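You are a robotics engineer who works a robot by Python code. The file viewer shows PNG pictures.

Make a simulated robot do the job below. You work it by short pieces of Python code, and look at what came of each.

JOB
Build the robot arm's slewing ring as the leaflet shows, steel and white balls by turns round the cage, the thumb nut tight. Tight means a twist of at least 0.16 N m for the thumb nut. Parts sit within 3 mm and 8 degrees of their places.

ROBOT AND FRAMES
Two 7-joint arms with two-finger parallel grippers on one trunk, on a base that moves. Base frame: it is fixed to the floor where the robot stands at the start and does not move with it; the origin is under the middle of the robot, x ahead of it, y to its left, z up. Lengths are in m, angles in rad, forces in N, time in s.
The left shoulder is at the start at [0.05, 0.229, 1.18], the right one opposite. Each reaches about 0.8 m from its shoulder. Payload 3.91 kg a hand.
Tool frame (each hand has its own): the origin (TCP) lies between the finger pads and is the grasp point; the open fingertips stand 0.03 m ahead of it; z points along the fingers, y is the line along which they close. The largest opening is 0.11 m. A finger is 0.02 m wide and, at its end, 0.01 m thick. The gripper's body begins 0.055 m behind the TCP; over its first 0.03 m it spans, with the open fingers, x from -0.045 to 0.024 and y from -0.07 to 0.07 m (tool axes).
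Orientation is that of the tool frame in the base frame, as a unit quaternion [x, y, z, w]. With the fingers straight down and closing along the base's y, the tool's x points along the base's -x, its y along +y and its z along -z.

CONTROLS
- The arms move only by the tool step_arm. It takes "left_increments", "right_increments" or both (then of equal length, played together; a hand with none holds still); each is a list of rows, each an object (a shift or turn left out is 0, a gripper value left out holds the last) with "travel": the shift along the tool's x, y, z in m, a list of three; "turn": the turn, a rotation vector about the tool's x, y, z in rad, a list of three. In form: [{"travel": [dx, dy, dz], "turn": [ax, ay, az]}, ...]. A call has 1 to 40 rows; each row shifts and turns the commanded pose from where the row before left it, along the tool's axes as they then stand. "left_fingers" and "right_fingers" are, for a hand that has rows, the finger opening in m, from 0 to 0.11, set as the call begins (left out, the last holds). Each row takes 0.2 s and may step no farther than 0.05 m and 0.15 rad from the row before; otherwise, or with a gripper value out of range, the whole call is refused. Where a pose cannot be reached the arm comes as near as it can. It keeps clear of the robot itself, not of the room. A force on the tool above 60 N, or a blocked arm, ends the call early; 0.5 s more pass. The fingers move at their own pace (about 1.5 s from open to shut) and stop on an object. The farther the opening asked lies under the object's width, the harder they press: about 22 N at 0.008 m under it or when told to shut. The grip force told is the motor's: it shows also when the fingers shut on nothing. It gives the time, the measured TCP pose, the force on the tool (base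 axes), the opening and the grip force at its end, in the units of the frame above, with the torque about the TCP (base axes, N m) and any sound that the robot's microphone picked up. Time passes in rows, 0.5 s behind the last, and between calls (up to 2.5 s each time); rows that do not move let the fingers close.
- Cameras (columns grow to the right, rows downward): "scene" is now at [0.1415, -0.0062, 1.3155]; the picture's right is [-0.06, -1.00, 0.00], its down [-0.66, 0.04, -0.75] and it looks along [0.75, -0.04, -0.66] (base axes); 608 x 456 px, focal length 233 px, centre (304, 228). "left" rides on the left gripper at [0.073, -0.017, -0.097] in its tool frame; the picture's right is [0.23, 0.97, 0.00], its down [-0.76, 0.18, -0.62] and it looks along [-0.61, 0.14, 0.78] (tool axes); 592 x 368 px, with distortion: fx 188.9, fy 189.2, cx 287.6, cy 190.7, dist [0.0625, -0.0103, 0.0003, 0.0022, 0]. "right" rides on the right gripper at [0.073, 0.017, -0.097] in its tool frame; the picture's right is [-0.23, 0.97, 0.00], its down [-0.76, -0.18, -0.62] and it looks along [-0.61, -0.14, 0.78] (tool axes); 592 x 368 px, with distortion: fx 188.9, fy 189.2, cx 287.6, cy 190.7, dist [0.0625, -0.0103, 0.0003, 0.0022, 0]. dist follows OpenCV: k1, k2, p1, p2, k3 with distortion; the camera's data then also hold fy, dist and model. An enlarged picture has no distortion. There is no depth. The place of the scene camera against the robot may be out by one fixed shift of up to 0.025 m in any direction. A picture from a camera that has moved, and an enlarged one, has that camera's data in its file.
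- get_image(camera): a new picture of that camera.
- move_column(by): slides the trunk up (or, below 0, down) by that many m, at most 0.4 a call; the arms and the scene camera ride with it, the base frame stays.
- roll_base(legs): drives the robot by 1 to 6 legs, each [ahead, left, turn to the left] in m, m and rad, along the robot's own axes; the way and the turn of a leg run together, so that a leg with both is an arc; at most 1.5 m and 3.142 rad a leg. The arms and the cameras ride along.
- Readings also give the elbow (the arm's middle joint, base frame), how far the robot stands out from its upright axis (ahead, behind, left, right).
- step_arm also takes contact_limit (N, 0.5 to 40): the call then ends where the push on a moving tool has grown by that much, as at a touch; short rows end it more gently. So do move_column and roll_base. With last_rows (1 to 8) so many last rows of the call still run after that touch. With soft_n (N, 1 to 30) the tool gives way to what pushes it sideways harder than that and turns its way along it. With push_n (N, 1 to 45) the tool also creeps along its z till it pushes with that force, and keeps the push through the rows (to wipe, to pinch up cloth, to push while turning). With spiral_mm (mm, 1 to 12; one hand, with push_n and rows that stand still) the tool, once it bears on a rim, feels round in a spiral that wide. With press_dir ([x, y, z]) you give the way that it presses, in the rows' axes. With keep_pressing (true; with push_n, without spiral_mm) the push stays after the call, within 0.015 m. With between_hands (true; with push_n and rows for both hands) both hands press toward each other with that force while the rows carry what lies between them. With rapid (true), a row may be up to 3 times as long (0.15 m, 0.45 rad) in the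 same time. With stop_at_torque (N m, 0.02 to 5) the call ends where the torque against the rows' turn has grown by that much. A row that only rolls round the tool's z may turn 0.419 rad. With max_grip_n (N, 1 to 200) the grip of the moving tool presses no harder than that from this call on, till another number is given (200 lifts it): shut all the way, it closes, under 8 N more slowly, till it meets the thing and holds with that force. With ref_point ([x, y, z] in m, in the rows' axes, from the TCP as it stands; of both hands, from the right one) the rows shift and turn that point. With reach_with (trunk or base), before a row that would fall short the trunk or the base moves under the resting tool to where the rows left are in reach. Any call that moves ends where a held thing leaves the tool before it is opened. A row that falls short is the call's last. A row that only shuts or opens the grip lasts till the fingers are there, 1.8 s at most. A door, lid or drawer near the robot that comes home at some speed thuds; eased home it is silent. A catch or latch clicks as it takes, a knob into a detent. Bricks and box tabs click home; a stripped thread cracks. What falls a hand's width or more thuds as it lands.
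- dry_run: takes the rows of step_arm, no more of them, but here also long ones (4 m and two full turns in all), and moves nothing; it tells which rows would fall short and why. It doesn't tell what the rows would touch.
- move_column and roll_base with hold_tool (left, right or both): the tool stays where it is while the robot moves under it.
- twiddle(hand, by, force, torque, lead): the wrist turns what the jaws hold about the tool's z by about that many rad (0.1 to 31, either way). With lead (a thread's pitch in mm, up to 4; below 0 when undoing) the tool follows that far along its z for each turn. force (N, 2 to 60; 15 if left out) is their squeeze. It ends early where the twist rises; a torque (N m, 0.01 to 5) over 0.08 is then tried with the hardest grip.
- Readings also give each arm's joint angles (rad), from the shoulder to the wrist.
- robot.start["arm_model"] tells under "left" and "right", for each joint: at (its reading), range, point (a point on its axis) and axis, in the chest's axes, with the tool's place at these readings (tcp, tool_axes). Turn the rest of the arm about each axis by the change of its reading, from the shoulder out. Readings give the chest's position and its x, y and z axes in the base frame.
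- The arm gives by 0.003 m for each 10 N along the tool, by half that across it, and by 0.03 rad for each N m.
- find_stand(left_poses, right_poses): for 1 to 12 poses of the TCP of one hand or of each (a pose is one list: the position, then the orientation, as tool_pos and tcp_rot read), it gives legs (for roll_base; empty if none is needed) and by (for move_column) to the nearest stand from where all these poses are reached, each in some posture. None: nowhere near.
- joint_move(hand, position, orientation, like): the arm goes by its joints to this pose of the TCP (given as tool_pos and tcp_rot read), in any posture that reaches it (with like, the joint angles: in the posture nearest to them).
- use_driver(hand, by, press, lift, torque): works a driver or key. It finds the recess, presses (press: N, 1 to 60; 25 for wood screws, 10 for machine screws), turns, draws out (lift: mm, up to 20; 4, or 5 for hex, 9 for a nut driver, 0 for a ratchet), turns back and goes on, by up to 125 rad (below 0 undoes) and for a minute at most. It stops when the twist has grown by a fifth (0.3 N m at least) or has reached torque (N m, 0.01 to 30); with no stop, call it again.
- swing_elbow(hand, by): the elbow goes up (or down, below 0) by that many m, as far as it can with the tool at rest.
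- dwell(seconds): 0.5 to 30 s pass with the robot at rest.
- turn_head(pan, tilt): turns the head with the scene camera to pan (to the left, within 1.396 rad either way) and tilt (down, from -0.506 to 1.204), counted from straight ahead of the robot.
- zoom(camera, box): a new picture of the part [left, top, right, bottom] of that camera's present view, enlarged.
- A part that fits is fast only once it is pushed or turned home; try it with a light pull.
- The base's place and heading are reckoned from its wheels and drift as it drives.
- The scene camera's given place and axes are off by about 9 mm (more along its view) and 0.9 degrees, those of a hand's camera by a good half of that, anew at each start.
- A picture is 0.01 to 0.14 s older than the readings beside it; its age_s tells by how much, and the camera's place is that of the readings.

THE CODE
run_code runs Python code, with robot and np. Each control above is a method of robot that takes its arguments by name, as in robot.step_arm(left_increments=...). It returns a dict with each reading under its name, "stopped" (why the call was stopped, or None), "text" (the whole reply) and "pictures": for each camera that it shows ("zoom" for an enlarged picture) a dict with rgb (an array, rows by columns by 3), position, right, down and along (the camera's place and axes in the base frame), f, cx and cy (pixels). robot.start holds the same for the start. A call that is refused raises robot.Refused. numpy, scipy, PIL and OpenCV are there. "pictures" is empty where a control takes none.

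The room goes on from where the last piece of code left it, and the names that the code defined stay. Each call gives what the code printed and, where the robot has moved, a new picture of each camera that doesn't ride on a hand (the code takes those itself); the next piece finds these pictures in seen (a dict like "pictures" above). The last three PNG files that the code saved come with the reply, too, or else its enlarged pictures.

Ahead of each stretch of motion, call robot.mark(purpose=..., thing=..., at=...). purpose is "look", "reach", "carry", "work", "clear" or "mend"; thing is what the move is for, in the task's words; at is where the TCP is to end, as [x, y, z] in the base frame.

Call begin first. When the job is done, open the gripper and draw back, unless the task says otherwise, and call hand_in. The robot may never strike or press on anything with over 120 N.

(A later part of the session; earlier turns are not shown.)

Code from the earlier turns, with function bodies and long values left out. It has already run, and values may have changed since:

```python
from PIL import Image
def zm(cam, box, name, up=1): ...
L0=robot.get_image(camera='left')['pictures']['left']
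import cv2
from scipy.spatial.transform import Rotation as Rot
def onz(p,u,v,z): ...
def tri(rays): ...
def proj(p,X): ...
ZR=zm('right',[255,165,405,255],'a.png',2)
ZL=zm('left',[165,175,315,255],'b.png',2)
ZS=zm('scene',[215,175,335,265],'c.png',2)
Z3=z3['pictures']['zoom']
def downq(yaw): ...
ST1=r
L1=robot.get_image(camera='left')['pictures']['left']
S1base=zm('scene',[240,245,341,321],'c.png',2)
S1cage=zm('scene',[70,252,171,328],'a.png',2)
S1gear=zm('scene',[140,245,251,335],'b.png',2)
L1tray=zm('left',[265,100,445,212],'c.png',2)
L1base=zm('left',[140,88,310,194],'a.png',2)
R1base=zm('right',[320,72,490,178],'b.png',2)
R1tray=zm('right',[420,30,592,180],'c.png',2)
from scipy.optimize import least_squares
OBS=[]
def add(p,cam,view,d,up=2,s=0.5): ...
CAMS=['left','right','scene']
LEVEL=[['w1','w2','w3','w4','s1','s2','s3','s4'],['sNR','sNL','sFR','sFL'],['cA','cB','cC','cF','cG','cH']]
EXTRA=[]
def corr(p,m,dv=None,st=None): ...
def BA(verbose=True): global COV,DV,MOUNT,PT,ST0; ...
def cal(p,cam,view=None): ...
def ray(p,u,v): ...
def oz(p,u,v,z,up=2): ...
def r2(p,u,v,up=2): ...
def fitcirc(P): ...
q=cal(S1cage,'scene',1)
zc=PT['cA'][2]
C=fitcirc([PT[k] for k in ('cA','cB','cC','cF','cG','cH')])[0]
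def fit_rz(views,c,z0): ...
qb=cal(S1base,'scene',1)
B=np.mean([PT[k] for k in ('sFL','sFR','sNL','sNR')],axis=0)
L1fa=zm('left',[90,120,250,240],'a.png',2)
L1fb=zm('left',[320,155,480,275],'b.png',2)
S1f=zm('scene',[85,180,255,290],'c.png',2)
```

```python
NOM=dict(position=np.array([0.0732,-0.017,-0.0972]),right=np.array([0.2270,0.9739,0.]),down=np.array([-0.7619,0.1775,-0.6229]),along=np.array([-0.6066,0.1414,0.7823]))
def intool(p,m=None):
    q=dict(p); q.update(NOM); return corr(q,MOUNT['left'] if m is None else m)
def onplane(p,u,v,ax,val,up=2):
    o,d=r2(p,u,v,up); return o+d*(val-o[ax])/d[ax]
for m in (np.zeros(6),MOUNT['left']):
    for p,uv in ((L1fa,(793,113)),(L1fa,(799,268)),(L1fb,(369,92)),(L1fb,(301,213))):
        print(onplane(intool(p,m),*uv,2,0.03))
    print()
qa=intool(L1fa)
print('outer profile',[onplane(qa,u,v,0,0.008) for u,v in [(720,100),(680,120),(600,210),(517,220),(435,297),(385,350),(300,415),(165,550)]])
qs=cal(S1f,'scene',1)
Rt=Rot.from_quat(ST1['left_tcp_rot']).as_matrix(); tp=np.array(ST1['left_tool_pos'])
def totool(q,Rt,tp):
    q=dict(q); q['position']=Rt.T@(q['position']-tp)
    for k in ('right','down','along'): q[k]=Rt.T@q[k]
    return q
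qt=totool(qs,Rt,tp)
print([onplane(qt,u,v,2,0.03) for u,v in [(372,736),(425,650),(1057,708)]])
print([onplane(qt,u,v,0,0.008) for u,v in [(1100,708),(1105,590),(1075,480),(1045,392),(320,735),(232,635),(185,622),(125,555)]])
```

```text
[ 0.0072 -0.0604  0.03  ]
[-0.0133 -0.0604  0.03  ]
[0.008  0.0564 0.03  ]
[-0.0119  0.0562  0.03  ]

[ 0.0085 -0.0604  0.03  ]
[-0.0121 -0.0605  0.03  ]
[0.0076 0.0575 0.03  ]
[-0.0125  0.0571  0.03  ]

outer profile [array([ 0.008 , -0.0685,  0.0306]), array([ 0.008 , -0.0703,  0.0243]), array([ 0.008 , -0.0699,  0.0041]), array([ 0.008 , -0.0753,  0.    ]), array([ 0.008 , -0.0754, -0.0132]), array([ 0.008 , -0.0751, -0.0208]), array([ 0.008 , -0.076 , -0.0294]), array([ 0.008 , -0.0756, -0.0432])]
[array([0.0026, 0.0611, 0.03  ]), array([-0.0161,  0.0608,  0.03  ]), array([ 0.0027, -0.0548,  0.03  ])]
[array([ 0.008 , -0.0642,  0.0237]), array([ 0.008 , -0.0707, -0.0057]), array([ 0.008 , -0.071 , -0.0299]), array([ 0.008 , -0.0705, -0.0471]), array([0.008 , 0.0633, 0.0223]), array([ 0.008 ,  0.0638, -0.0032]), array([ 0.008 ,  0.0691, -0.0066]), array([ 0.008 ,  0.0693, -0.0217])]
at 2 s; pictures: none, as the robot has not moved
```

```python
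def Rdown(yaw_deg): return Rot.from_euler('z',np.radians(yaw_deg))*Rot.from_quat([0,1,0,0])
CMD={'left':[np.array([0.5320,-0.0217,1.1140]),Rdown(-21.35)]}
LAST=ST1
def curve(pts,blend=0.04):
    pts=[np.array(p,float) for p in pts]; out=[pts[0]]
    for i in range(1,len(pts)-1):
        a,b,c=pts[i-1],pts[i],pts[i+1]
        la,lc=np.linalg.norm(a-b),np.linalg.norm(c-b)
        ra=min(blend,la*(0.9 if i==1 else 0.5)); rc=min(blend,lc*(0.9 if i==len(pts)-2 else 0.5))
        p0=b+(a-b)/la*ra; p2=b+(c-b)/lc*rc
        for t in np.linspace(0,1,15): out.append((1-t)**2*p0+2*t*(1-t)*b+t*t*p2)
    out.append(pts[-1]); out=np.array(out)
    s=np.r_[0,np.cumsum(np.linalg.norm(np.diff(out,axis=0),axis=1))]
    return out,s
def plan(pts,R1=None,v=0.035,hand='left',blend=0.04,nmin=2,rot_span=(0,1),ease=True):
    p0,R0=CMD[hand]; R1=R0 if R1 is None else R1
    P,s=curve([p0]+list(pts),blend); L=s[-1]
    rv=(R0.inv()*R1).as_rotvec(); ang=np.linalg.norm(rv)
    k=1.35 if ease else 1.0
    n=int(max(nmin,np.ceil(k*L/v-1e-9),np.ceil(k*ang/0.14/(rot_span[1]-rot_span[0]))))
    t=np.linspace(0,1,401); w=np.clip(np.minimum(t,1-t)/0.25,0.02,1) if ease else np.ones_like(t)
    F=np.r_[0,np.cumsum((w[1:]+w[:-1])/2)]; F/=F[-1]
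    rows=[]; pp,RR=p0,R0
    for i in range(1,n+1):
        f=np.interp(i/n,t,F); p=np.array([np.interp(f*L,s,P[:,j]) for j in range(3)]) if L>1e-9 else p0
        g=np.clip((f-rot_span[0])/(rot_span[1]-rot_span[0]),0,1)
        R=R0*Rot.from_rotvec(rv*g)
        rows.append(dict(travel=[float(x) for x in RR.inv().apply(p-pp)],turn=[float(x) for x in (RR.inv()*R).as_rotvec()])); pp,RR=p,R
    return rows,pp,RR
LOG=[]
def report(r,hand='left'):
    global LAST
    LAST=r
    p=np.array(r[hand+'_tool_pos']); R=Rot.from_quat(r[hand+'_tcp_rot'])
    print('t',r['time'],'stopped',r['stopped'],'| pos',p,'err mm',((p-CMD[hand][0])*1000).round(1),'roterr',(R*CMD[hand][1].inv()).as_rotvec().round(4),'| F',r[hand+'_ft_force'],'T',r[hand+'_wrist_torque'],'| w',r[hand+'_grip_width'],'g',r[hand+'_grip_force'])
    known=('time','left_','right_','trunk travel','robot x','stands out','chest','head pan')
    for ln in r['text'].split('\n'):
        if not ln.startswith(known): print('   >>',ln)
    LOG.append((CMD[hand][0].copy(),CMD[hand][1],p,R))
def go(pts,R1=None,w=None,v=0.035,hand='left',still=0,pre=0,blend=0.04,nmin=2,rot_span=(0,1),ease=True,**kw):
    rows,p,R=plan(pts,R1,v,hand,blend,nmin,rot_span,ease) if len(pts) else ([],CMD[hand][0],CMD[hand][1])
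    z=dict(travel=[0,0,0],turn=[0,0,0])
    rows=[z]*pre+rows+[z]*still
    a={hand+'_increments':rows}; a.update(kw)
    if w is not None: a[hand+'_fingers']=w
    r=robot.step_arm(**a); CMD[hand]=[p,R]; report(r,hand); return r
def dirv(deg): return np.array([np.cos(np.radians(deg)),np.sin(np.radians(deg)),0.])
Cc=np.array([0.7587,0.1643,0.8863]); yawp=-20
tgt=Cc+0.040*dirv(yawp+90)+[0,0,0.03+0.055]
rows,_,_=plan([tgt+[-0.02,-0.02,0.05],tgt],Rdown(yawp),v=0.045)
print(len(rows),robot.dry_run(left_increments=rows)['text'])
robot.mark(purpose='reach',thing='cage',at=list(tgt-[0,0,0.059]))
r=go([tgt+[-0.02,-0.02,0.05],tgt],Rdown(yawp),w=0.044,v=0.045)
print(r['left_joint angles'],r['left_elbow'],r['chest position'])
def full(cam,name):
    p=robot.get_image(camera=cam)['pictures'][cam]; im=Image.fromarray(p['rgb']); im.resize((im.width*2,im.height*2),Image.LANCZOS).save(name); return p
ST2=r; L2=full('left','a.png')
```

```text
12 every row is in reach
t 4.7 stopped None | pos [0.7753 0.2036 0.9711] err mm [ 2.9  1.7 -0.2] roterr [-0.0039  0.0007  0.0013] | F [0.6, 0.3, 0.2] T [-0.01, 0.0, 0.02] | w 0.0438 g 0.0
   >> left joints allow a turn about the tool's z of: [0.175, -5.76]
[1.372, 1.229, -1.396, 1.534, -1.634, 1.555, -2.813] [0.5289, 0.3764, 1.1646] [0.1818, -0.0421, 1.1864]
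at 5 s; pictures: scene, a.png
```

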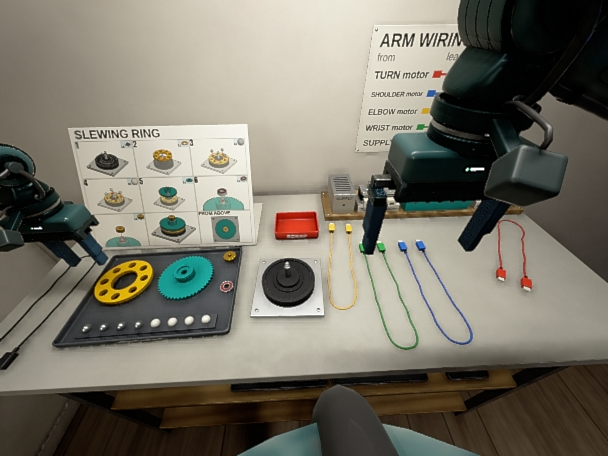

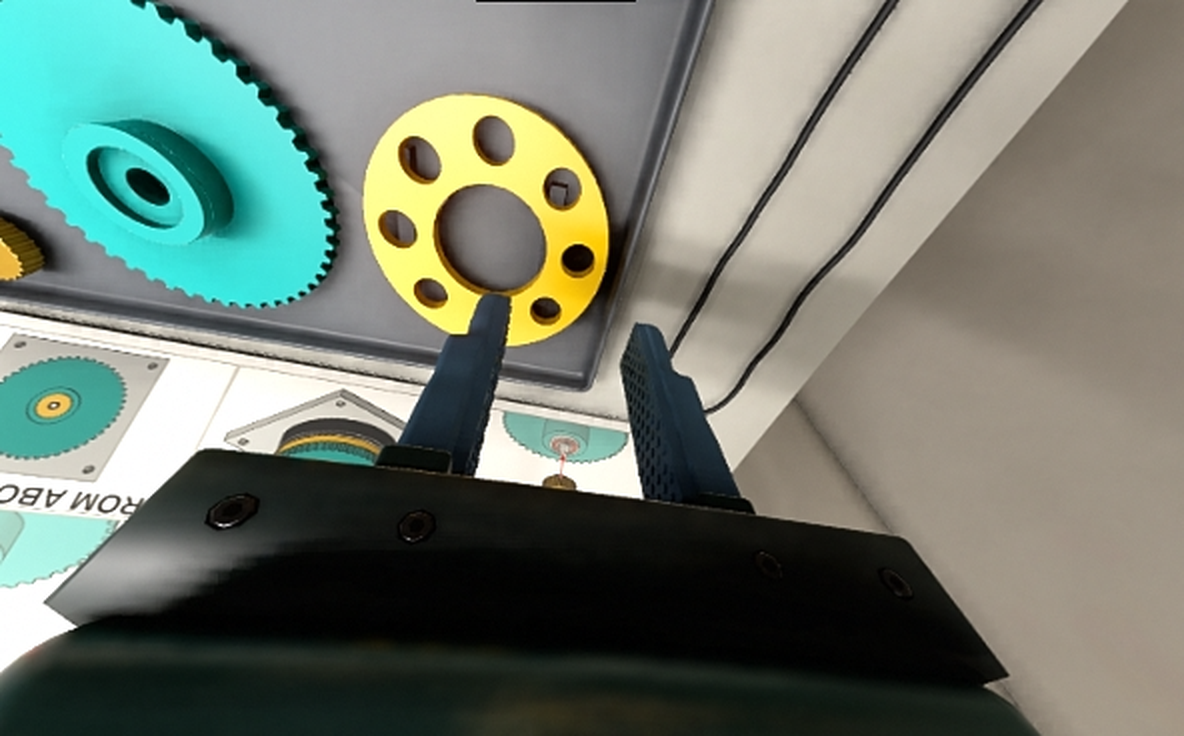

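```python
L2cage=zm('left',[150,35,390,185],'a.png',2)
L2f=zm('left',[220,115,370,205],'b.png',2)
L2gear=zm('left',[0,20,190,160],'c.png',2)
print(L2['position'], np.array(r['left_tool_pos'])+Rot.from_quat(r['left_tcp_rot']).apply(NOM['position']))
```

```text
[0.7006 0.212  1.0659] [0.7008 0.2129 1.0683]
at 5 s; pictures: a.png, b.png, c.png
```

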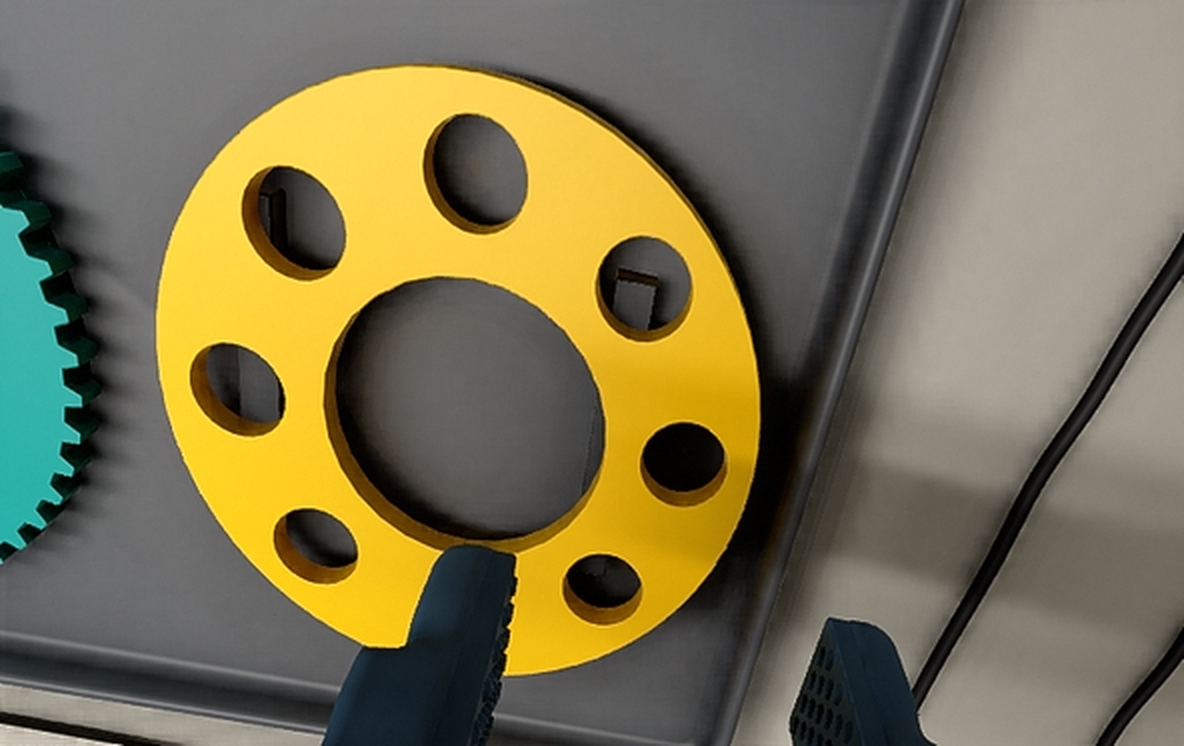

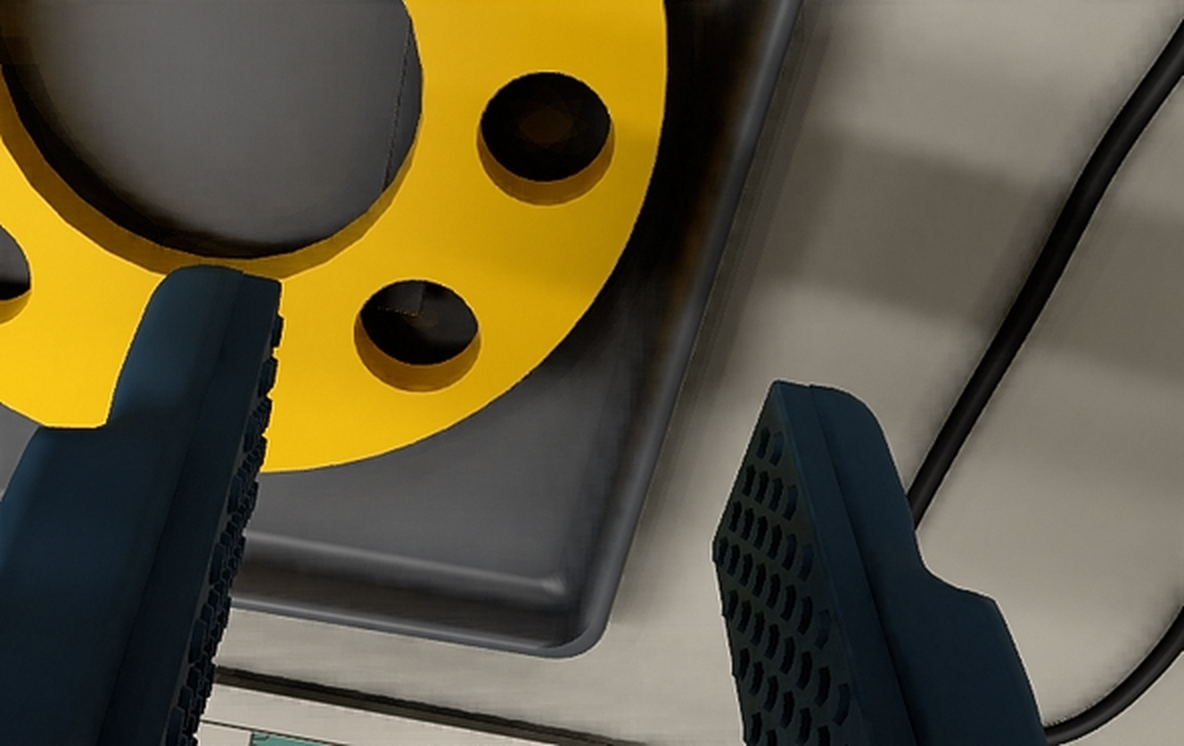

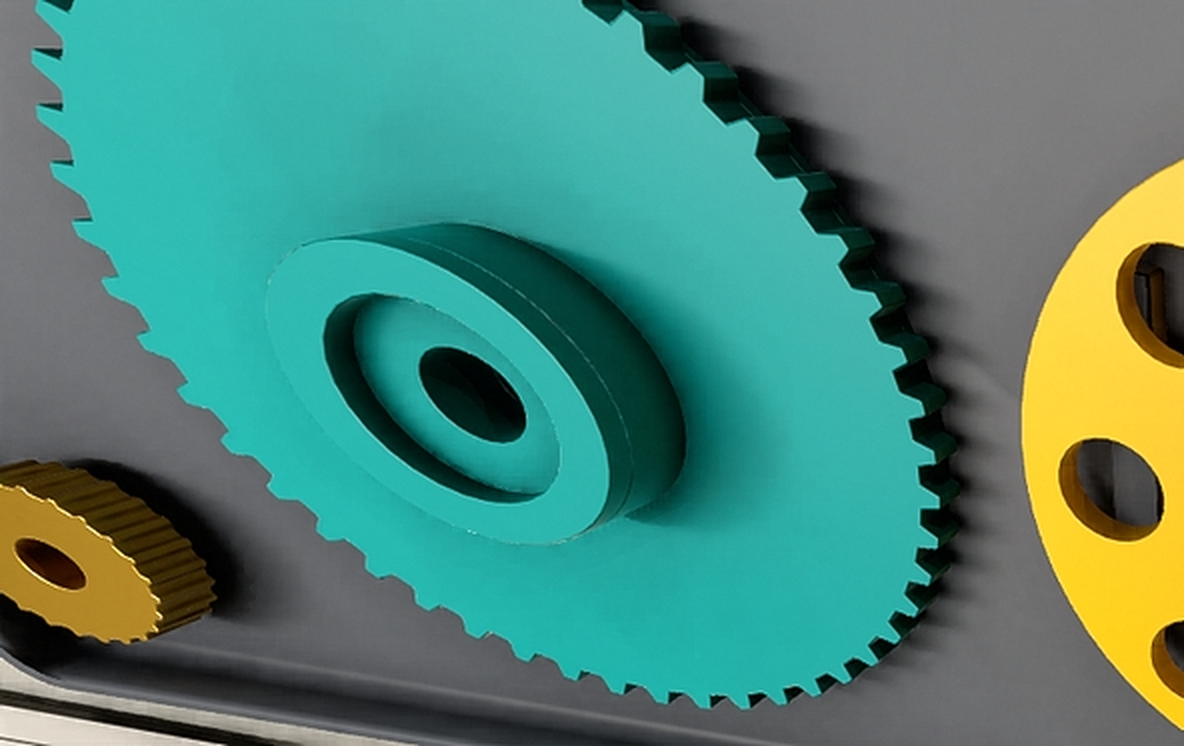

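```python
S2cage=zm('scene',[55,232,156,308],'a.png',2)
S2gear=zm('scene',[145,240,246,316],'b.png',2)
S2balls=zm('scene',[60,275,230,365],'c.png',2)
```

```text
at 5 s; pictures: a.png, b.png, c.png
```

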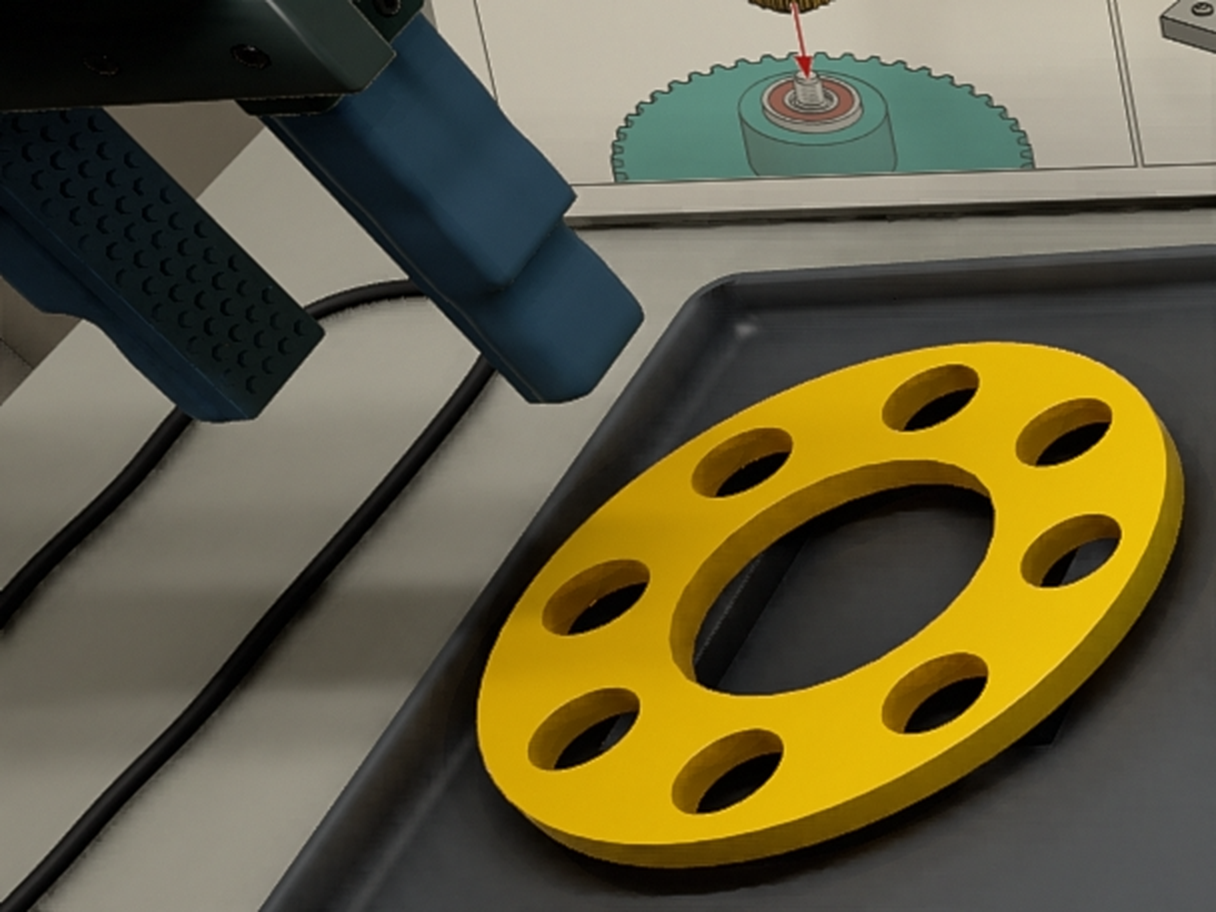

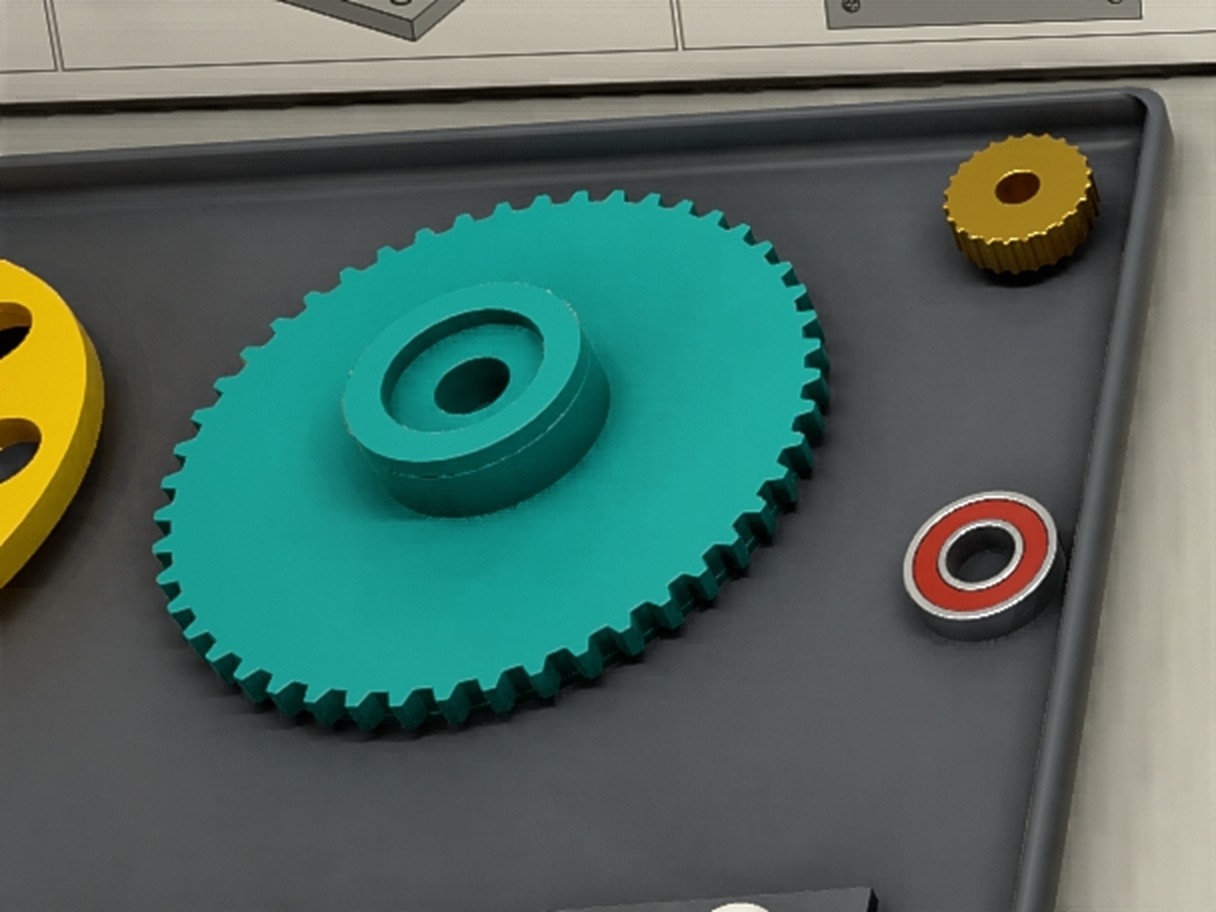

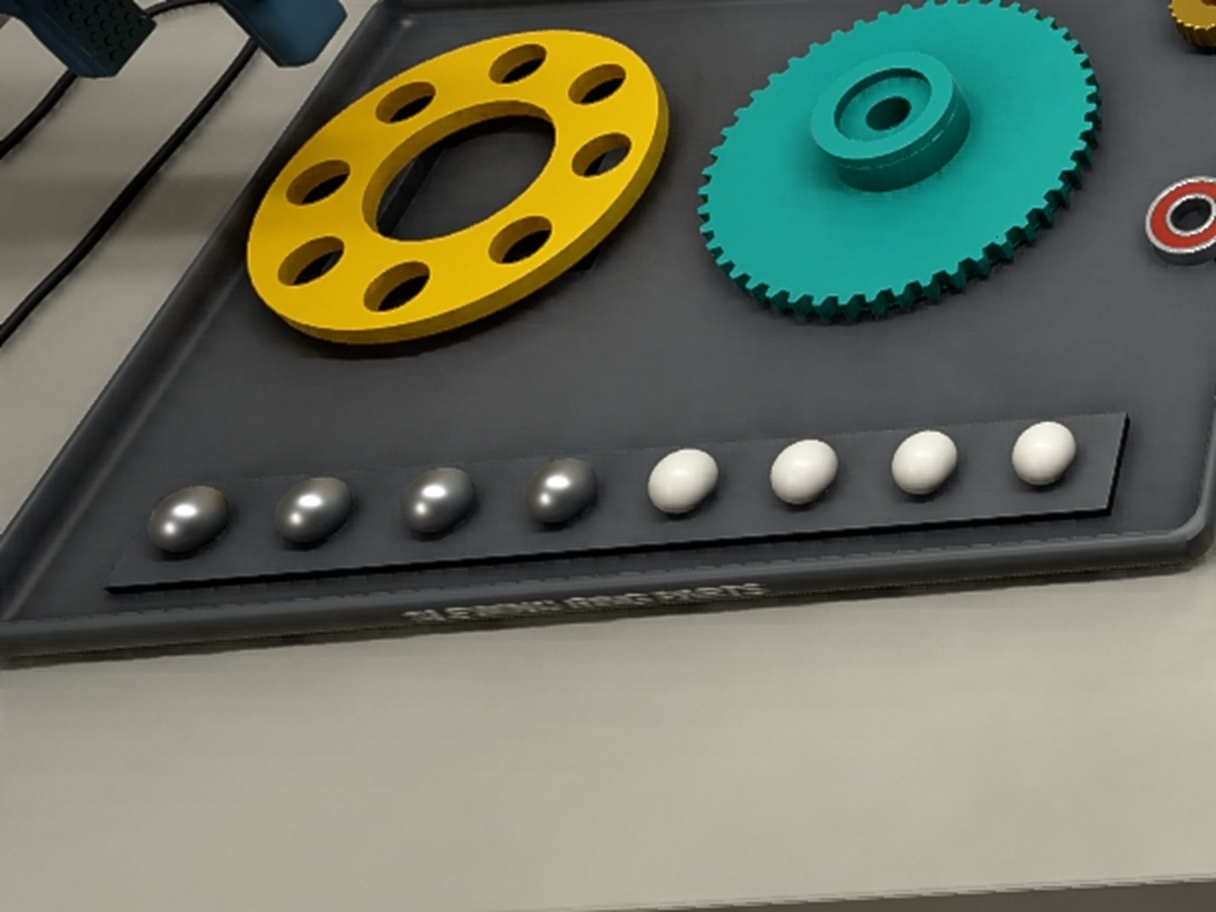

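```python
add(L2cage,'left',2,dict(cA=(476,173),cB=(293,222),cC=(238,389),cD=(316,546),cF=(602,589),cG=(683,464),cH=(644,288)),s=0.6)
add(L2gear,'left',2,dict(hub=(442,397.5),nut=(51,564)),s=1.5)
add(S2cage,'scene',2,dict(cA=(727,771),cB=(935,693),cC=(1072,550),cD=(1064,432),cE=(930,397),cF=(742,463),cG=(596,597),cH=(584,729)))
add(S2gear,'scene',2,dict(hub=(463,370),nut=(1018,187),bear=(980,555)))
add(S2balls,'scene',2,dict(s4=(189,519),s3=(313,510),s2=(439,500),s1=(562,491),w4=(683,481),w3=(803,471),w2=(924,462),w1=(1044,453)))
LEVEL[2]=['c'+k for k in 'ABCDEFGH']
NOMR=np.c_[NOM['right'],NOM['down'],NOM['along']]; U,_,Vt=np.linalg.svd(NOMR); NOMR=U@Vt
def toolpose_from_cam(p):
    Rc=np.c_[p['right'],p['down'],p['along']]; R=Rot.from_matrix(Rc@NOMR.T); return p['position']-R.apply(NOM['position']),R
TOOL={}
def fuse(view,st,p):
    a,Ra=toolpose_from_cam(p); b=np.array(st['left_tool_pos']); Rb=Rot.from_quat(st['left_tcp_rot'])
    TOOL[view]=((a+b)/2,Rot.concatenate([Ra,Rb]).mean()); print('fuse diff',((a-b)*1000).round(1),(Ra*Rb.inv()).as_rotvec().round(4))
def setpose(p,view):
    t,R=TOOL[view]; Rc=R.as_matrix()@NOMR
    p['position']=t+R.apply(NOM['position']); p['right'],p['down'],p['along']=Rc.T
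fuse(0,robot.start,L0); fuse(1,ST1,L1); fuse(2,ST2,L2)
for o in OBS:
    if o[1]=='left': setpose(o[0],o[2])
FH=[(L1fa,0.1098,[(1,-1,793,113),(-1,-1,799,268)]),(L1fb,0.1098,[(1,1,369,92),(-1,1,301,213)]),(L2f,0.044,[(1,-1,281,281),(1,1,774,381),(-1,1,712,546)])]
FS=[(S1f,1,0.1098,[(1,1,372,736),(-1,1,425,650),(1,-1,1057,708)]),(S2cage,2,0.044,[(1,1,254,419),(-1,1,326,333),(1,-1,530,403)])]
OBS.append((dict(L1fa),'left',1,'fing',0,0,1e9))
def fing_res(M,dv,P):
    xa,dl,zt=P['fing']; r=[(xa-0.01)/0.0005,(dl-0.001)/0.003,(zt-0.03)/0.0007]
    for p,w,ls in FH:
        q=intool(p,M['left'])
        for sx,sy,u,v in ls: r+=list((proj(q,[sx*xa,sy*(w/2+dl),zt])[0]-[u/2,v/2])/1.0)
    for p,view,w,ls in FS:
        q=corr(p,M['scene'],dv[('scene',view)]); t,R=TOOL[view]; d=dv[('left',view)]
        for sx,sy,u,v in ls:
            cpos=t+R.apply(NOM['position'])
            X=cpos+d[3:]+Rot.from_rotvec(d[:3]).apply(t+R.apply([sx*xa,sy*(w/2+dl),zt])-cpos)
            r+=list((proj(q,X)[0]-[u/2,v/2])/1.5)
    return r
EXTRA[:]=[fing_res]; PT['fing']=np.array([0.01,0.001,0.03])
BA()
print(np.round(fing_res(MOUNT,DV,PT),1)); print(DV)
```

```text
fuse diff [-1.5  0.5 -0. ] [-0.0006  0.0011  0.0018]
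fuse diff [1.5 0.6 1.7] [-0.0001  0.0014 -0.0011]
fuse diff [-0.1 -0.8 -2.4] [ 0.0008 -0.0003  0.001 ]
cost 48.82291254096074 n 344 stand0 [-0.0007 -0.0004  0.0032]
left [-0.003   0.0058  0.0092  0.0013 -0.0026  0.0049] [0.002  0.0019 0.0015 0.0003 0.0005 0.0008]
right [ 0.0065 -0.0053 -0.0118  0.0036 -0.0014  0.0076] [0.0024 0.0025 0.0022 0.0014 0.0013 0.0013]
scene [-0.0122 -0.016  -0.0071 -0.0172  0.0095  0.0013] [0.0019 0.0021 0.0018 0.0011 0.0012 0.0013]
bear [ 0.656  -0.0394  0.8713] [0.0007 0.0006 0.0011]
cA [0.7195 0.1792 0.8798] [0.0006 0.0006 0.001 ]
cB [0.7227 0.1471 0.8799] [0.0006 0.0006 0.001 ]
cC [0.7476 0.1267 0.8798] [0.0007 0.0006 0.001 ]
cD [0.7796 0.1299 0.8798] [0.0007 0.0006 0.001 ]
cE [0.8001 0.1548 0.8799] [0.0008 0.0006 0.001 ]
cF [0.7965 0.1867 0.8798] [0.0008 0.0007 0.001 ]
cG [0.7718 0.207  0.8799] [0.0007 0.0007 0.001 ]
cH [0.7398 0.204  0.8799] [0.0007 0.0006 0.001 ]
fing [0.0096 0.0008 0.0296] [0.0001 0.0002 0.0007]
hub [0.7197 0.0404 0.8929] [0.0007 0.0005 0.001 ]
nut [ 0.7373 -0.0627  0.8787] [0.0008 0.0006 0.0011]
s1 [0.6335 0.1316 0.8752] [0.0007 0.0006 0.0011]
s2 [0.6441 0.1616 0.8752] [0.0007 0.0006 0.0011]
s3 [0.6545 0.1921 0.8752] [0.0007 0.0007 0.0011]
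s4 [0.6651 0.2222 0.8752] [0.0008 0.0008 0.0011]
sFL [ 0.688  -0.1355  0.8726] [0.001  0.0007 0.0012]
sFR [ 0.6382 -0.2514  0.8726] [0.001  0.001  0.0012]
sNL [ 0.5721 -0.0856  0.8726] [0.0007 0.0006 0.0012]
sNR [ 0.5223 -0.2014  0.8726] [0.0008 0.0009 0.0012]
tip [ 0.608  -0.1692  0.9408] [0.0014 0.0009 0.0017]
w1 [0.5917 0.0107 0.8752] [0.0006 0.0005 0.0011]
w2 [0.6022 0.0409 0.8752] [0.0006 0.0005 0.0011]
w3 [0.6128 0.0712 0.8752] [0.0006 0.0005 0.0011]
w4 [0.6232 0.1015 0.8752] [0.0006 0.0005 0.0011]
[-0.8 -0.1 -0.6  0.1  0.6  0.2 -0.5 -1.3 -0.7 -0.7  0.  -0.6  0.2  0.6 -0.1  0.7  0.  -0.2  0.1  0.3 -1.6 -0.9  1.2 -0.5  0.1 -0.3 -0.4  0.1  0.2]
{('left', 0): array([-0.0001,  0.0002, -0.    , -0.0007,  0.    ,  0.0001]), ('left', 1): array([ 0.0011, -0.0007, -0.0001,  0.0004,  0.0001,  0.0001]), ('left', 2): array([-0.0006,  0.0002,  0.0001,  0.    , -0.0004, -0.0001]), ('right', 0): array([-0.0009,  0.001 ,  0.0007, -0.0004, -0.    , -0.0001]), ('right', 1): array([ 0.0001, -0.0006, -0.0005,  0.0005, -0.0001, -0.0001]), ('scene', 0): array([-0.0007, -0.0005, -0.0008,  0.0016,  0.    , -0.0001]), ('scene', 1): array([ 0.0003,  0.0005,  0.0004, -0.0004,  0.0003,  0.0002]), ('scene', 2): array([ 0.0006, -0.0002,  0.0006, -0.0006,  0.0001, -0.0001])}
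at 5 s; pictures: none, as the robot has not moved
```

```python
zc=PT['cA'][2]; q=cal(L2cage,'left',2); qs=cal(S2cage,'scene',2)
Cc=np.r_[fitcirc([PT['c'+k] for k in 'ABCDEFGH'])[0],zc]; print(Cc,fitcirc([PT['c'+k] for k in 'ABCDEFGH']))
print('hole angles',[round(np.degrees(np.arctan2(*(PT['c'+k]-Cc)[1::-1]))%45,1) for k in 'ABCDEFGH'])
print('outer',fitcirc([oz(q,u,v,zc) for u,v in [(156,320),(185,205),(300,90),(420,66),(600,125),(720,260),(760,420),(715,570),(600,660),(520,676),(350,640),(215,510)]]))
print('inner',fitcirc([oz(q,u,v,zc) for u,v in [(323,390),(355,315),(450,277),(560,325),(605,430),(575,520),(400,535),(345,470)]]))
def solve_z(q,uvs,c,r,z0):
    return least_squares(lambda x:[np.linalg.norm(oz(q,u,v,x[0])[:2]-c[:2])-r for u,v in uvs],[z0],x_scale=0.001).x[0]
print('outer S',fitcirc([oz(qs,u,v,zc) for u,v in [(477,720),(520,590),(700,432),(980,342),(1130,385),(1167,470),(1110,610),(900,775),(660,845),(520,815)]]))
print('top z S',solve_z(qs,[(1110,610),(900,775),(660,845),(1000,712)],Cc,0.056,0.88),'bottom z S',solve_z(qs,[(1127,630),(915,799),(680,868),(1016,735)],Cc,0.056,0.875))
print('inner bottom L',solve_z(q,[(400,513),(450,535),(365,475)],Cc,0.0262,0.875))
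# tray wall (left): centre line of the wall top, seen by two cameras
def plane(q,a,b):
    o,d1=r2(q,*a); _,d2=r2(q,*b); n=np.cross(d1,d2); return o,n/np.linalg.norm(n)
def line_from(p1,p2,x):
    A=np.array([p1[1],p2[1],dirv(-20)]); return np.linalg.solve(A,[p1[1]@p1[0],p2[1]@p2[0],dirv(-20)@x])
X=line_from(plane(q,(950,0),(735,700)),plane(qs,(275,905),(690,305)),Cc); print('wall',X,(X-Cc)@dirv(70))
X=line_from(plane(q,(935,0),(725,700)),plane(qs,(290,905),(700,305)),Cc); print('wall',X,(X-Cc)@dirv(70))
print(TOOL[2][0],TOOL[2][1].as_euler('zyx',degrees=True),CMD['left'][0])
```

```text
[0.7597 0.1669 0.8798] (array([0.7597, 0.1669]), np.float64(0.04198266640532557), np.float64(8.139082991319222e-05))
hole angles [np.float64(28.0), np.float64(28.1), np.float64(28.2), np.float64(28.2), np.float64(28.4), np.float64(28.3), np.float64(28.3), np.float64(28.2)]
outer (array([0.7603, 0.167 ]), np.float64(0.05588552172739183), np.float64(0.00032626249918288385))
inner (array([0.7602, 0.1669]), np.float64(0.026550100640140687), np.float64(0.0002884073898429838))
outer S (array([0.7598, 0.1672]), np.float64(0.05616715459337908), np.float64(0.0003430178767323152))
top z S 0.8799960155210755 bottom z S 0.8730710806448302
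inner bottom L 0.8734973643484948
wall [0.7825 0.2294 0.8754] 0.0665878433778853
wall [0.7817 0.2273 0.8753] 0.06431348217872336
[0.7752 0.2032 0.9699] [-160.1053   -0.031   179.7981] [0.7724 0.2019 0.9713]
at 5 s; pictures: none, as the robot has not moved
```

```python
CMD['left']=[np.array([0.7750,0.2032,0.9703]),Rot.from_rotvec([-0.003,0.0005,0.0015])*CMD['left'][1]]
Cc=np.array([0.7599,0.1669,0.8798])
gp=Cc+0.0403*dirv(yawp+90)+[0,0,0.03-0.004]
r=go([gp+[0,0,0.012]],Rdown(yawp),w=0.040,v=0.025)
ST3=r; L3=robot.get_image(camera='left')['pictures']['left']; fuse(3,ST3,L3)
L3cage=zm('left',[110,55,370,215],'a.png',2)
L3f=zm('left',[220,115,370,205],'b.png',2)
S3cage=zm('scene',[70,240,171,316],'c.png',2)
```

```text
t 5.8 stopped None | pos [0.7745 0.2046 0.9189] err mm [ 0.8 -0.2  1.1] roterr [-0.0039  0.0007  0.0013] | F [0.6, 0.5, 0.3] T [-0.01, -0.02, 0.04] | w 0.0396 g 0.0
   >> left joints allow a turn about the tool's z of: [0.175, -5.76]
fuse diff [-1.1 -1.2 -0.7] [0.     0.0005 0.0006]
at 6 s; pictures: scene, a.png, b.png, c.png
```

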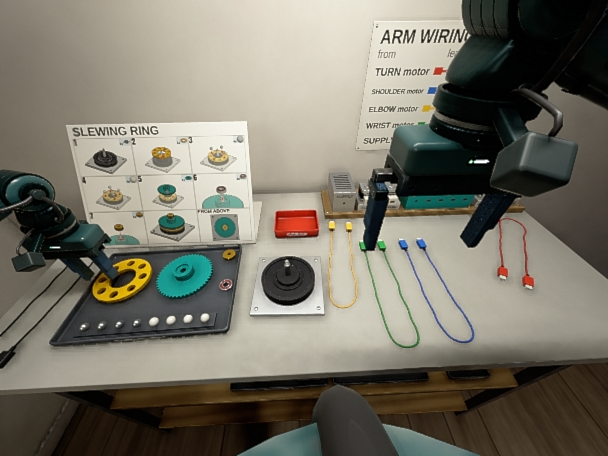

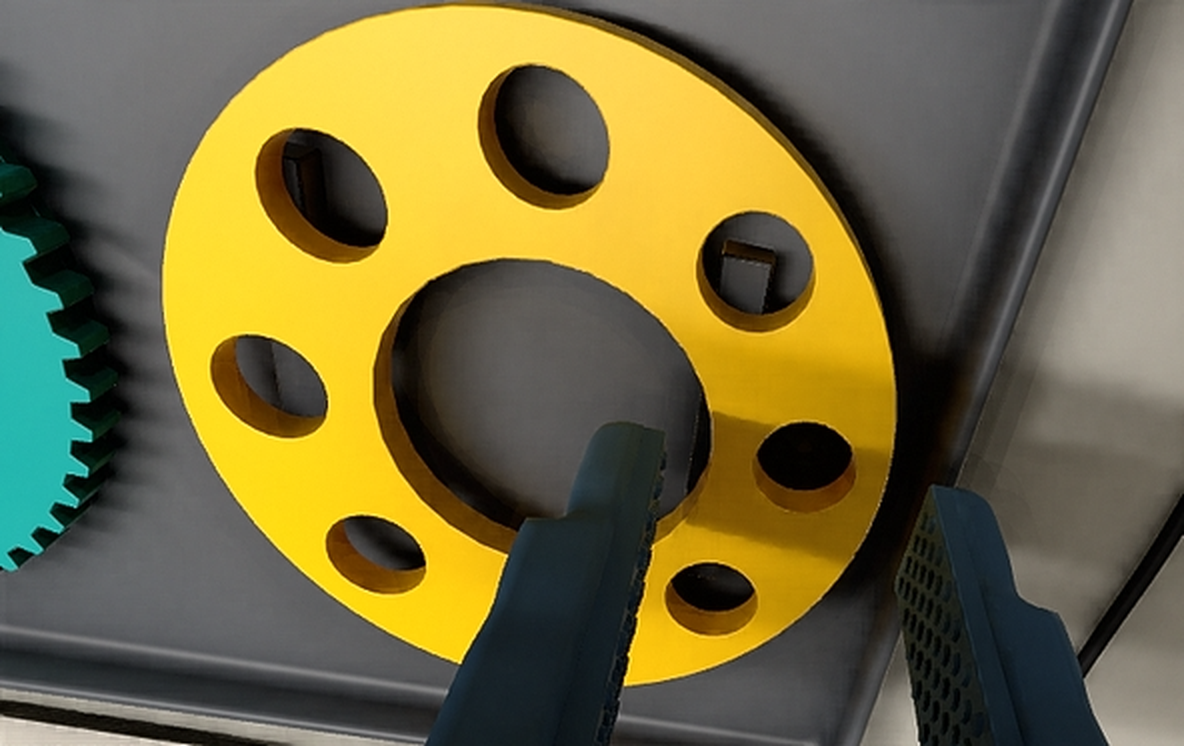

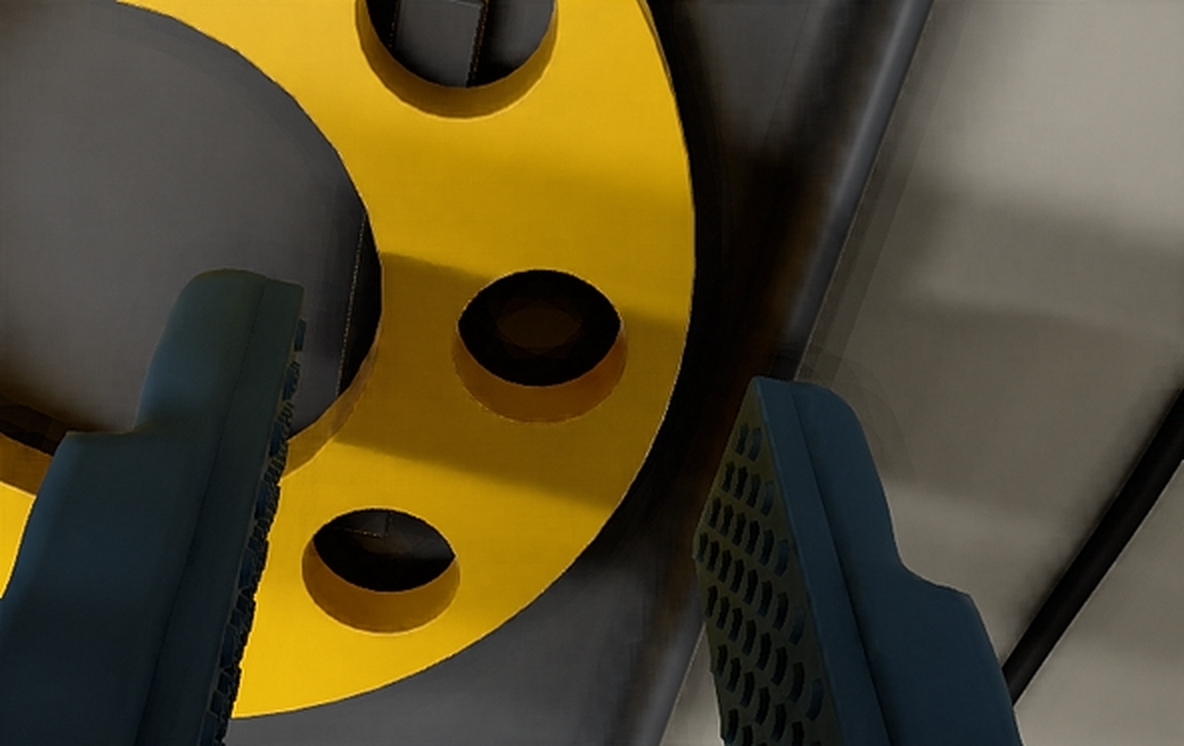

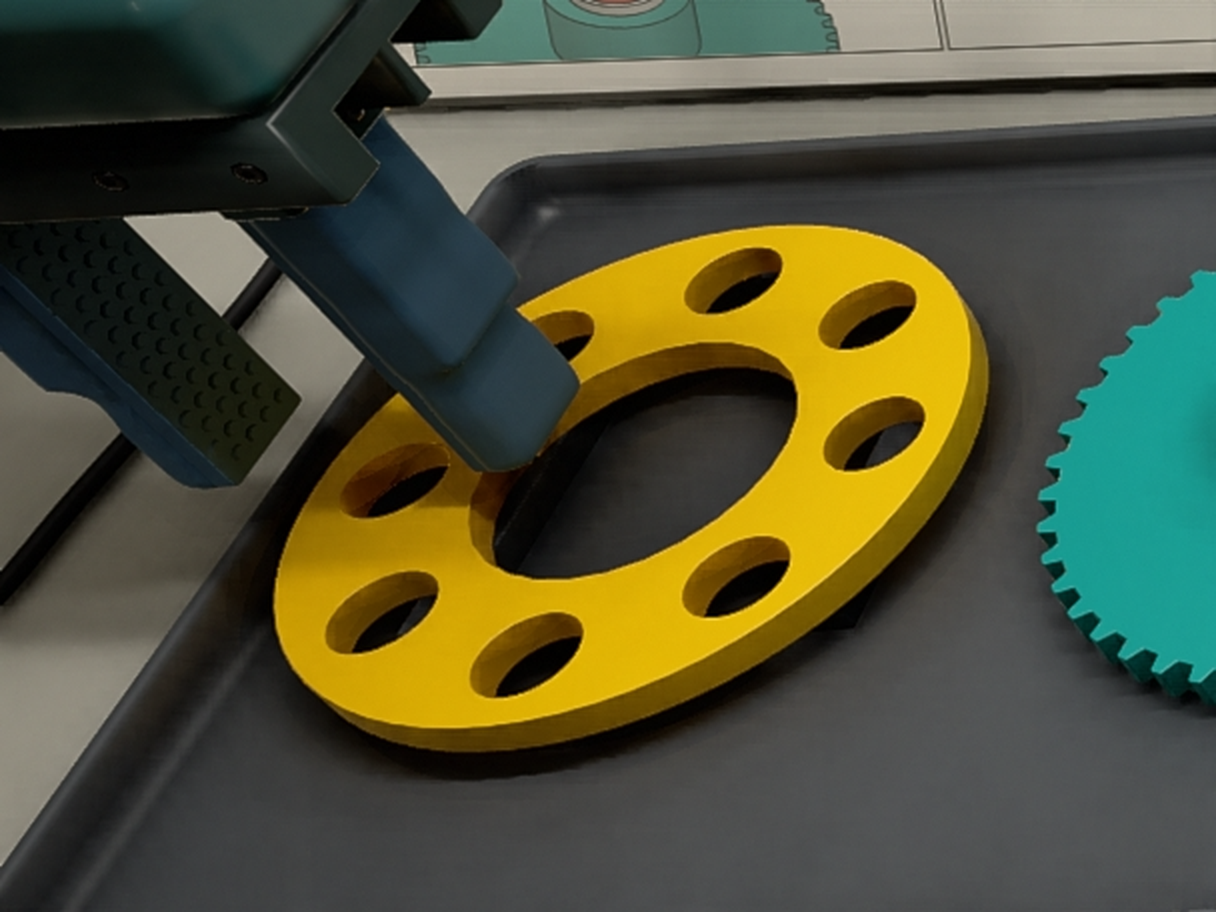

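```python
from scipy.ndimage import map_coordinates, gaussian_filter
setpose(L3cage,3)
add(L3cage,'left',3,dict(cA=(544,137),cB=(321,195),cC=(269,386),cD=(376,554),cF=(712,599),cG=(805,467),cH=(756,271)),s=0.8)
add(S3cage,'scene',3,dict(cA=(527,655),cB=(736,577),cC=(874,434),cD=(867,315),cE=(733,281),cG=(395,481),cH=(382,613)))
FH.append((L3f,0.040,[(1,-1,304,285),(1,1,755,377),(-1,1,692,543)]))
FS.append((S3cage,3,0.040,[(1,1,239,484),(-1,1,302,400),(1,-1,484,471)]))
BA(False); print(MOUNT,PT['fing'],DV[('left',3)],PT['cA'])
def circ(c,r,a0=0,a1=360,n=60,R=None):
    a=np.radians(np.linspace(a0,a1,n,endpoint=(a1-a0)<360)); e=np.c_[np.cos(a),np.sin(a),0*a]
    if R is not None: e=R.apply(e)
    return np.array(c)+r*e, e
def edgefit(q,model,x0,chan=None,rng=(6,3,2),draw=None,prior=None,thr=6,sig=0.8):
    im=q['rgb'].astype(float); im=gaussian_filter(im,(sig,sig,0))
    G=im if chan is None else (im@np.array(chan,float))[...,None]
    x=np.array(x0,float)
    for R_ in rng:
        P,N,sg=model(x); uv=proj(q,P); T=np.cross(N,[0,0,1.]) if not hasattr(model,'tan') else model.tan(x)
        t=proj(q,P+1e-4*T)-uv; t/=np.linalg.norm(t,axis=1)[:,None]; n=np.c_[t[:,1],-t[:,0]]
        n*=np.sign(((proj(q,P+1e-4*N)-uv)*n).sum(1))[:,None]
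        s=np.arange(-R_,R_+0.01,0.25); S=uv[:,None]+s[None,:,None]*n[:,None]
        V=np.stack([map_coordinates(G[...,c],[S[...,1]-.5,S[...,0]-.5],order=1,mode='nearest') for c in range(G.shape[2])],-1)
        D=np.gradient(V,0.25,axis=1)
        D=np.linalg.norm(D,axis=2) if chan is None else np.where(sg[:,None]==0,np.abs(D[...,0]),D[...,0]*sg[:,None])
        D=gaussian_filter(D,(0,1.5)); k=D.argmax(1); ok=(D.max(1)>thr)&(k>0)&(k<len(s)-1)&(uv[:,0]>2)&(uv[:,1]>2)&(uv[:,0]<im.shape[1]-2)&(uv[:,1]<im.shape[0]-2)
        E=S[np.arange(len(k)),k]
        def res(y):
            r_=((proj(q,model(y)[0])-E)*n).sum(1)[ok]
            return r_ if prior is None else np.r_[r_,prior(y)]
        sol=least_squares(res,x,x_scale=0.001,loss='cauchy',f_scale=0.5); x=sol.x
    if draw:
        I=cv2.resize(q['rgb'],None,fx=2,fy=2,interpolation=cv2.INTER_CUBIC).copy()
        for u,v in proj(q,model(x)[0]): cv2.circle(I,(int(u*2),int(v*2)),1,(255,0,0),-1)
        Image.fromarray(I).save(draw)
    return x,(int(ok.sum()),len(ok),round(float(np.median(np.abs(sol.fun[:ok.sum()]))),2))
CD=dict(ro=0.056,ri=0.0264,rh=0.0085)
def cage_model(x):
    R=Rot.from_rotvec([x[4],x[5],0]) if len(x)>4 else Rot.identity()
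    ro,ri,rh=(x[6:9] if len(x)>6 else (CD['ro'],CD['ri'],CD['rh']))
    P=[];N=[];S=[]
    for c,r_,n,s in [(x[:3],ro,90,-1),(x[:3],ri,48,1)]+[(x[:3]+R.apply(0.042*dirv(np.degrees(x[3])+45*i)),rh,24,1) for i in range(8)]:
        p,e=circ(c,r_,n=n,R=R); P.append(p);N.append(e);S+=[s]*n
    return np.vstack(P),np.vstack(N),np.array(S)
q=cal(L3cage,'left',3)
x,info=edgefit(q,cage_model,[*Cc,np.radians(28.2),0,0,0.056,0.0264,0.0085],chan=[.5,.5,0],draw='a.png'); print(x,np.degrees(x[3]),info)
d=DV[('left',3)]; print('tool',TOOL[3][0]+d[3:],'cage in tool',TOOL[3][1].inv().apply(x[:3]-TOOL[3][0]-d[3:]))
```

```text
{'left': array([-0.003 ,  0.006 ,  0.0088,  0.0013, -0.0025,  0.0048]), 'right': array([ 0.0065, -0.005 , -0.0121,  0.0038, -0.0014,  0.0076]), 'scene': array([-0.0124, -0.0166, -0.0073, -0.0171,  0.0095,  0.0013])} [0.0096 0.0008 0.0296] [-0.     -0.0003  0.      0.0002 -0.     -0.0001] [0.7193 0.1791 0.8801]
[ 0.7599  0.1667  0.8798  0.4914 -0.0006  0.0015  0.0558  0.0265  0.0085] 28.15328916470437 (287, 330, 0.03)
tool [0.7742 0.204  0.9185] cage in tool [ 0.0008 -0.0397  0.0389]
at 6 s; pictures: a.png
```

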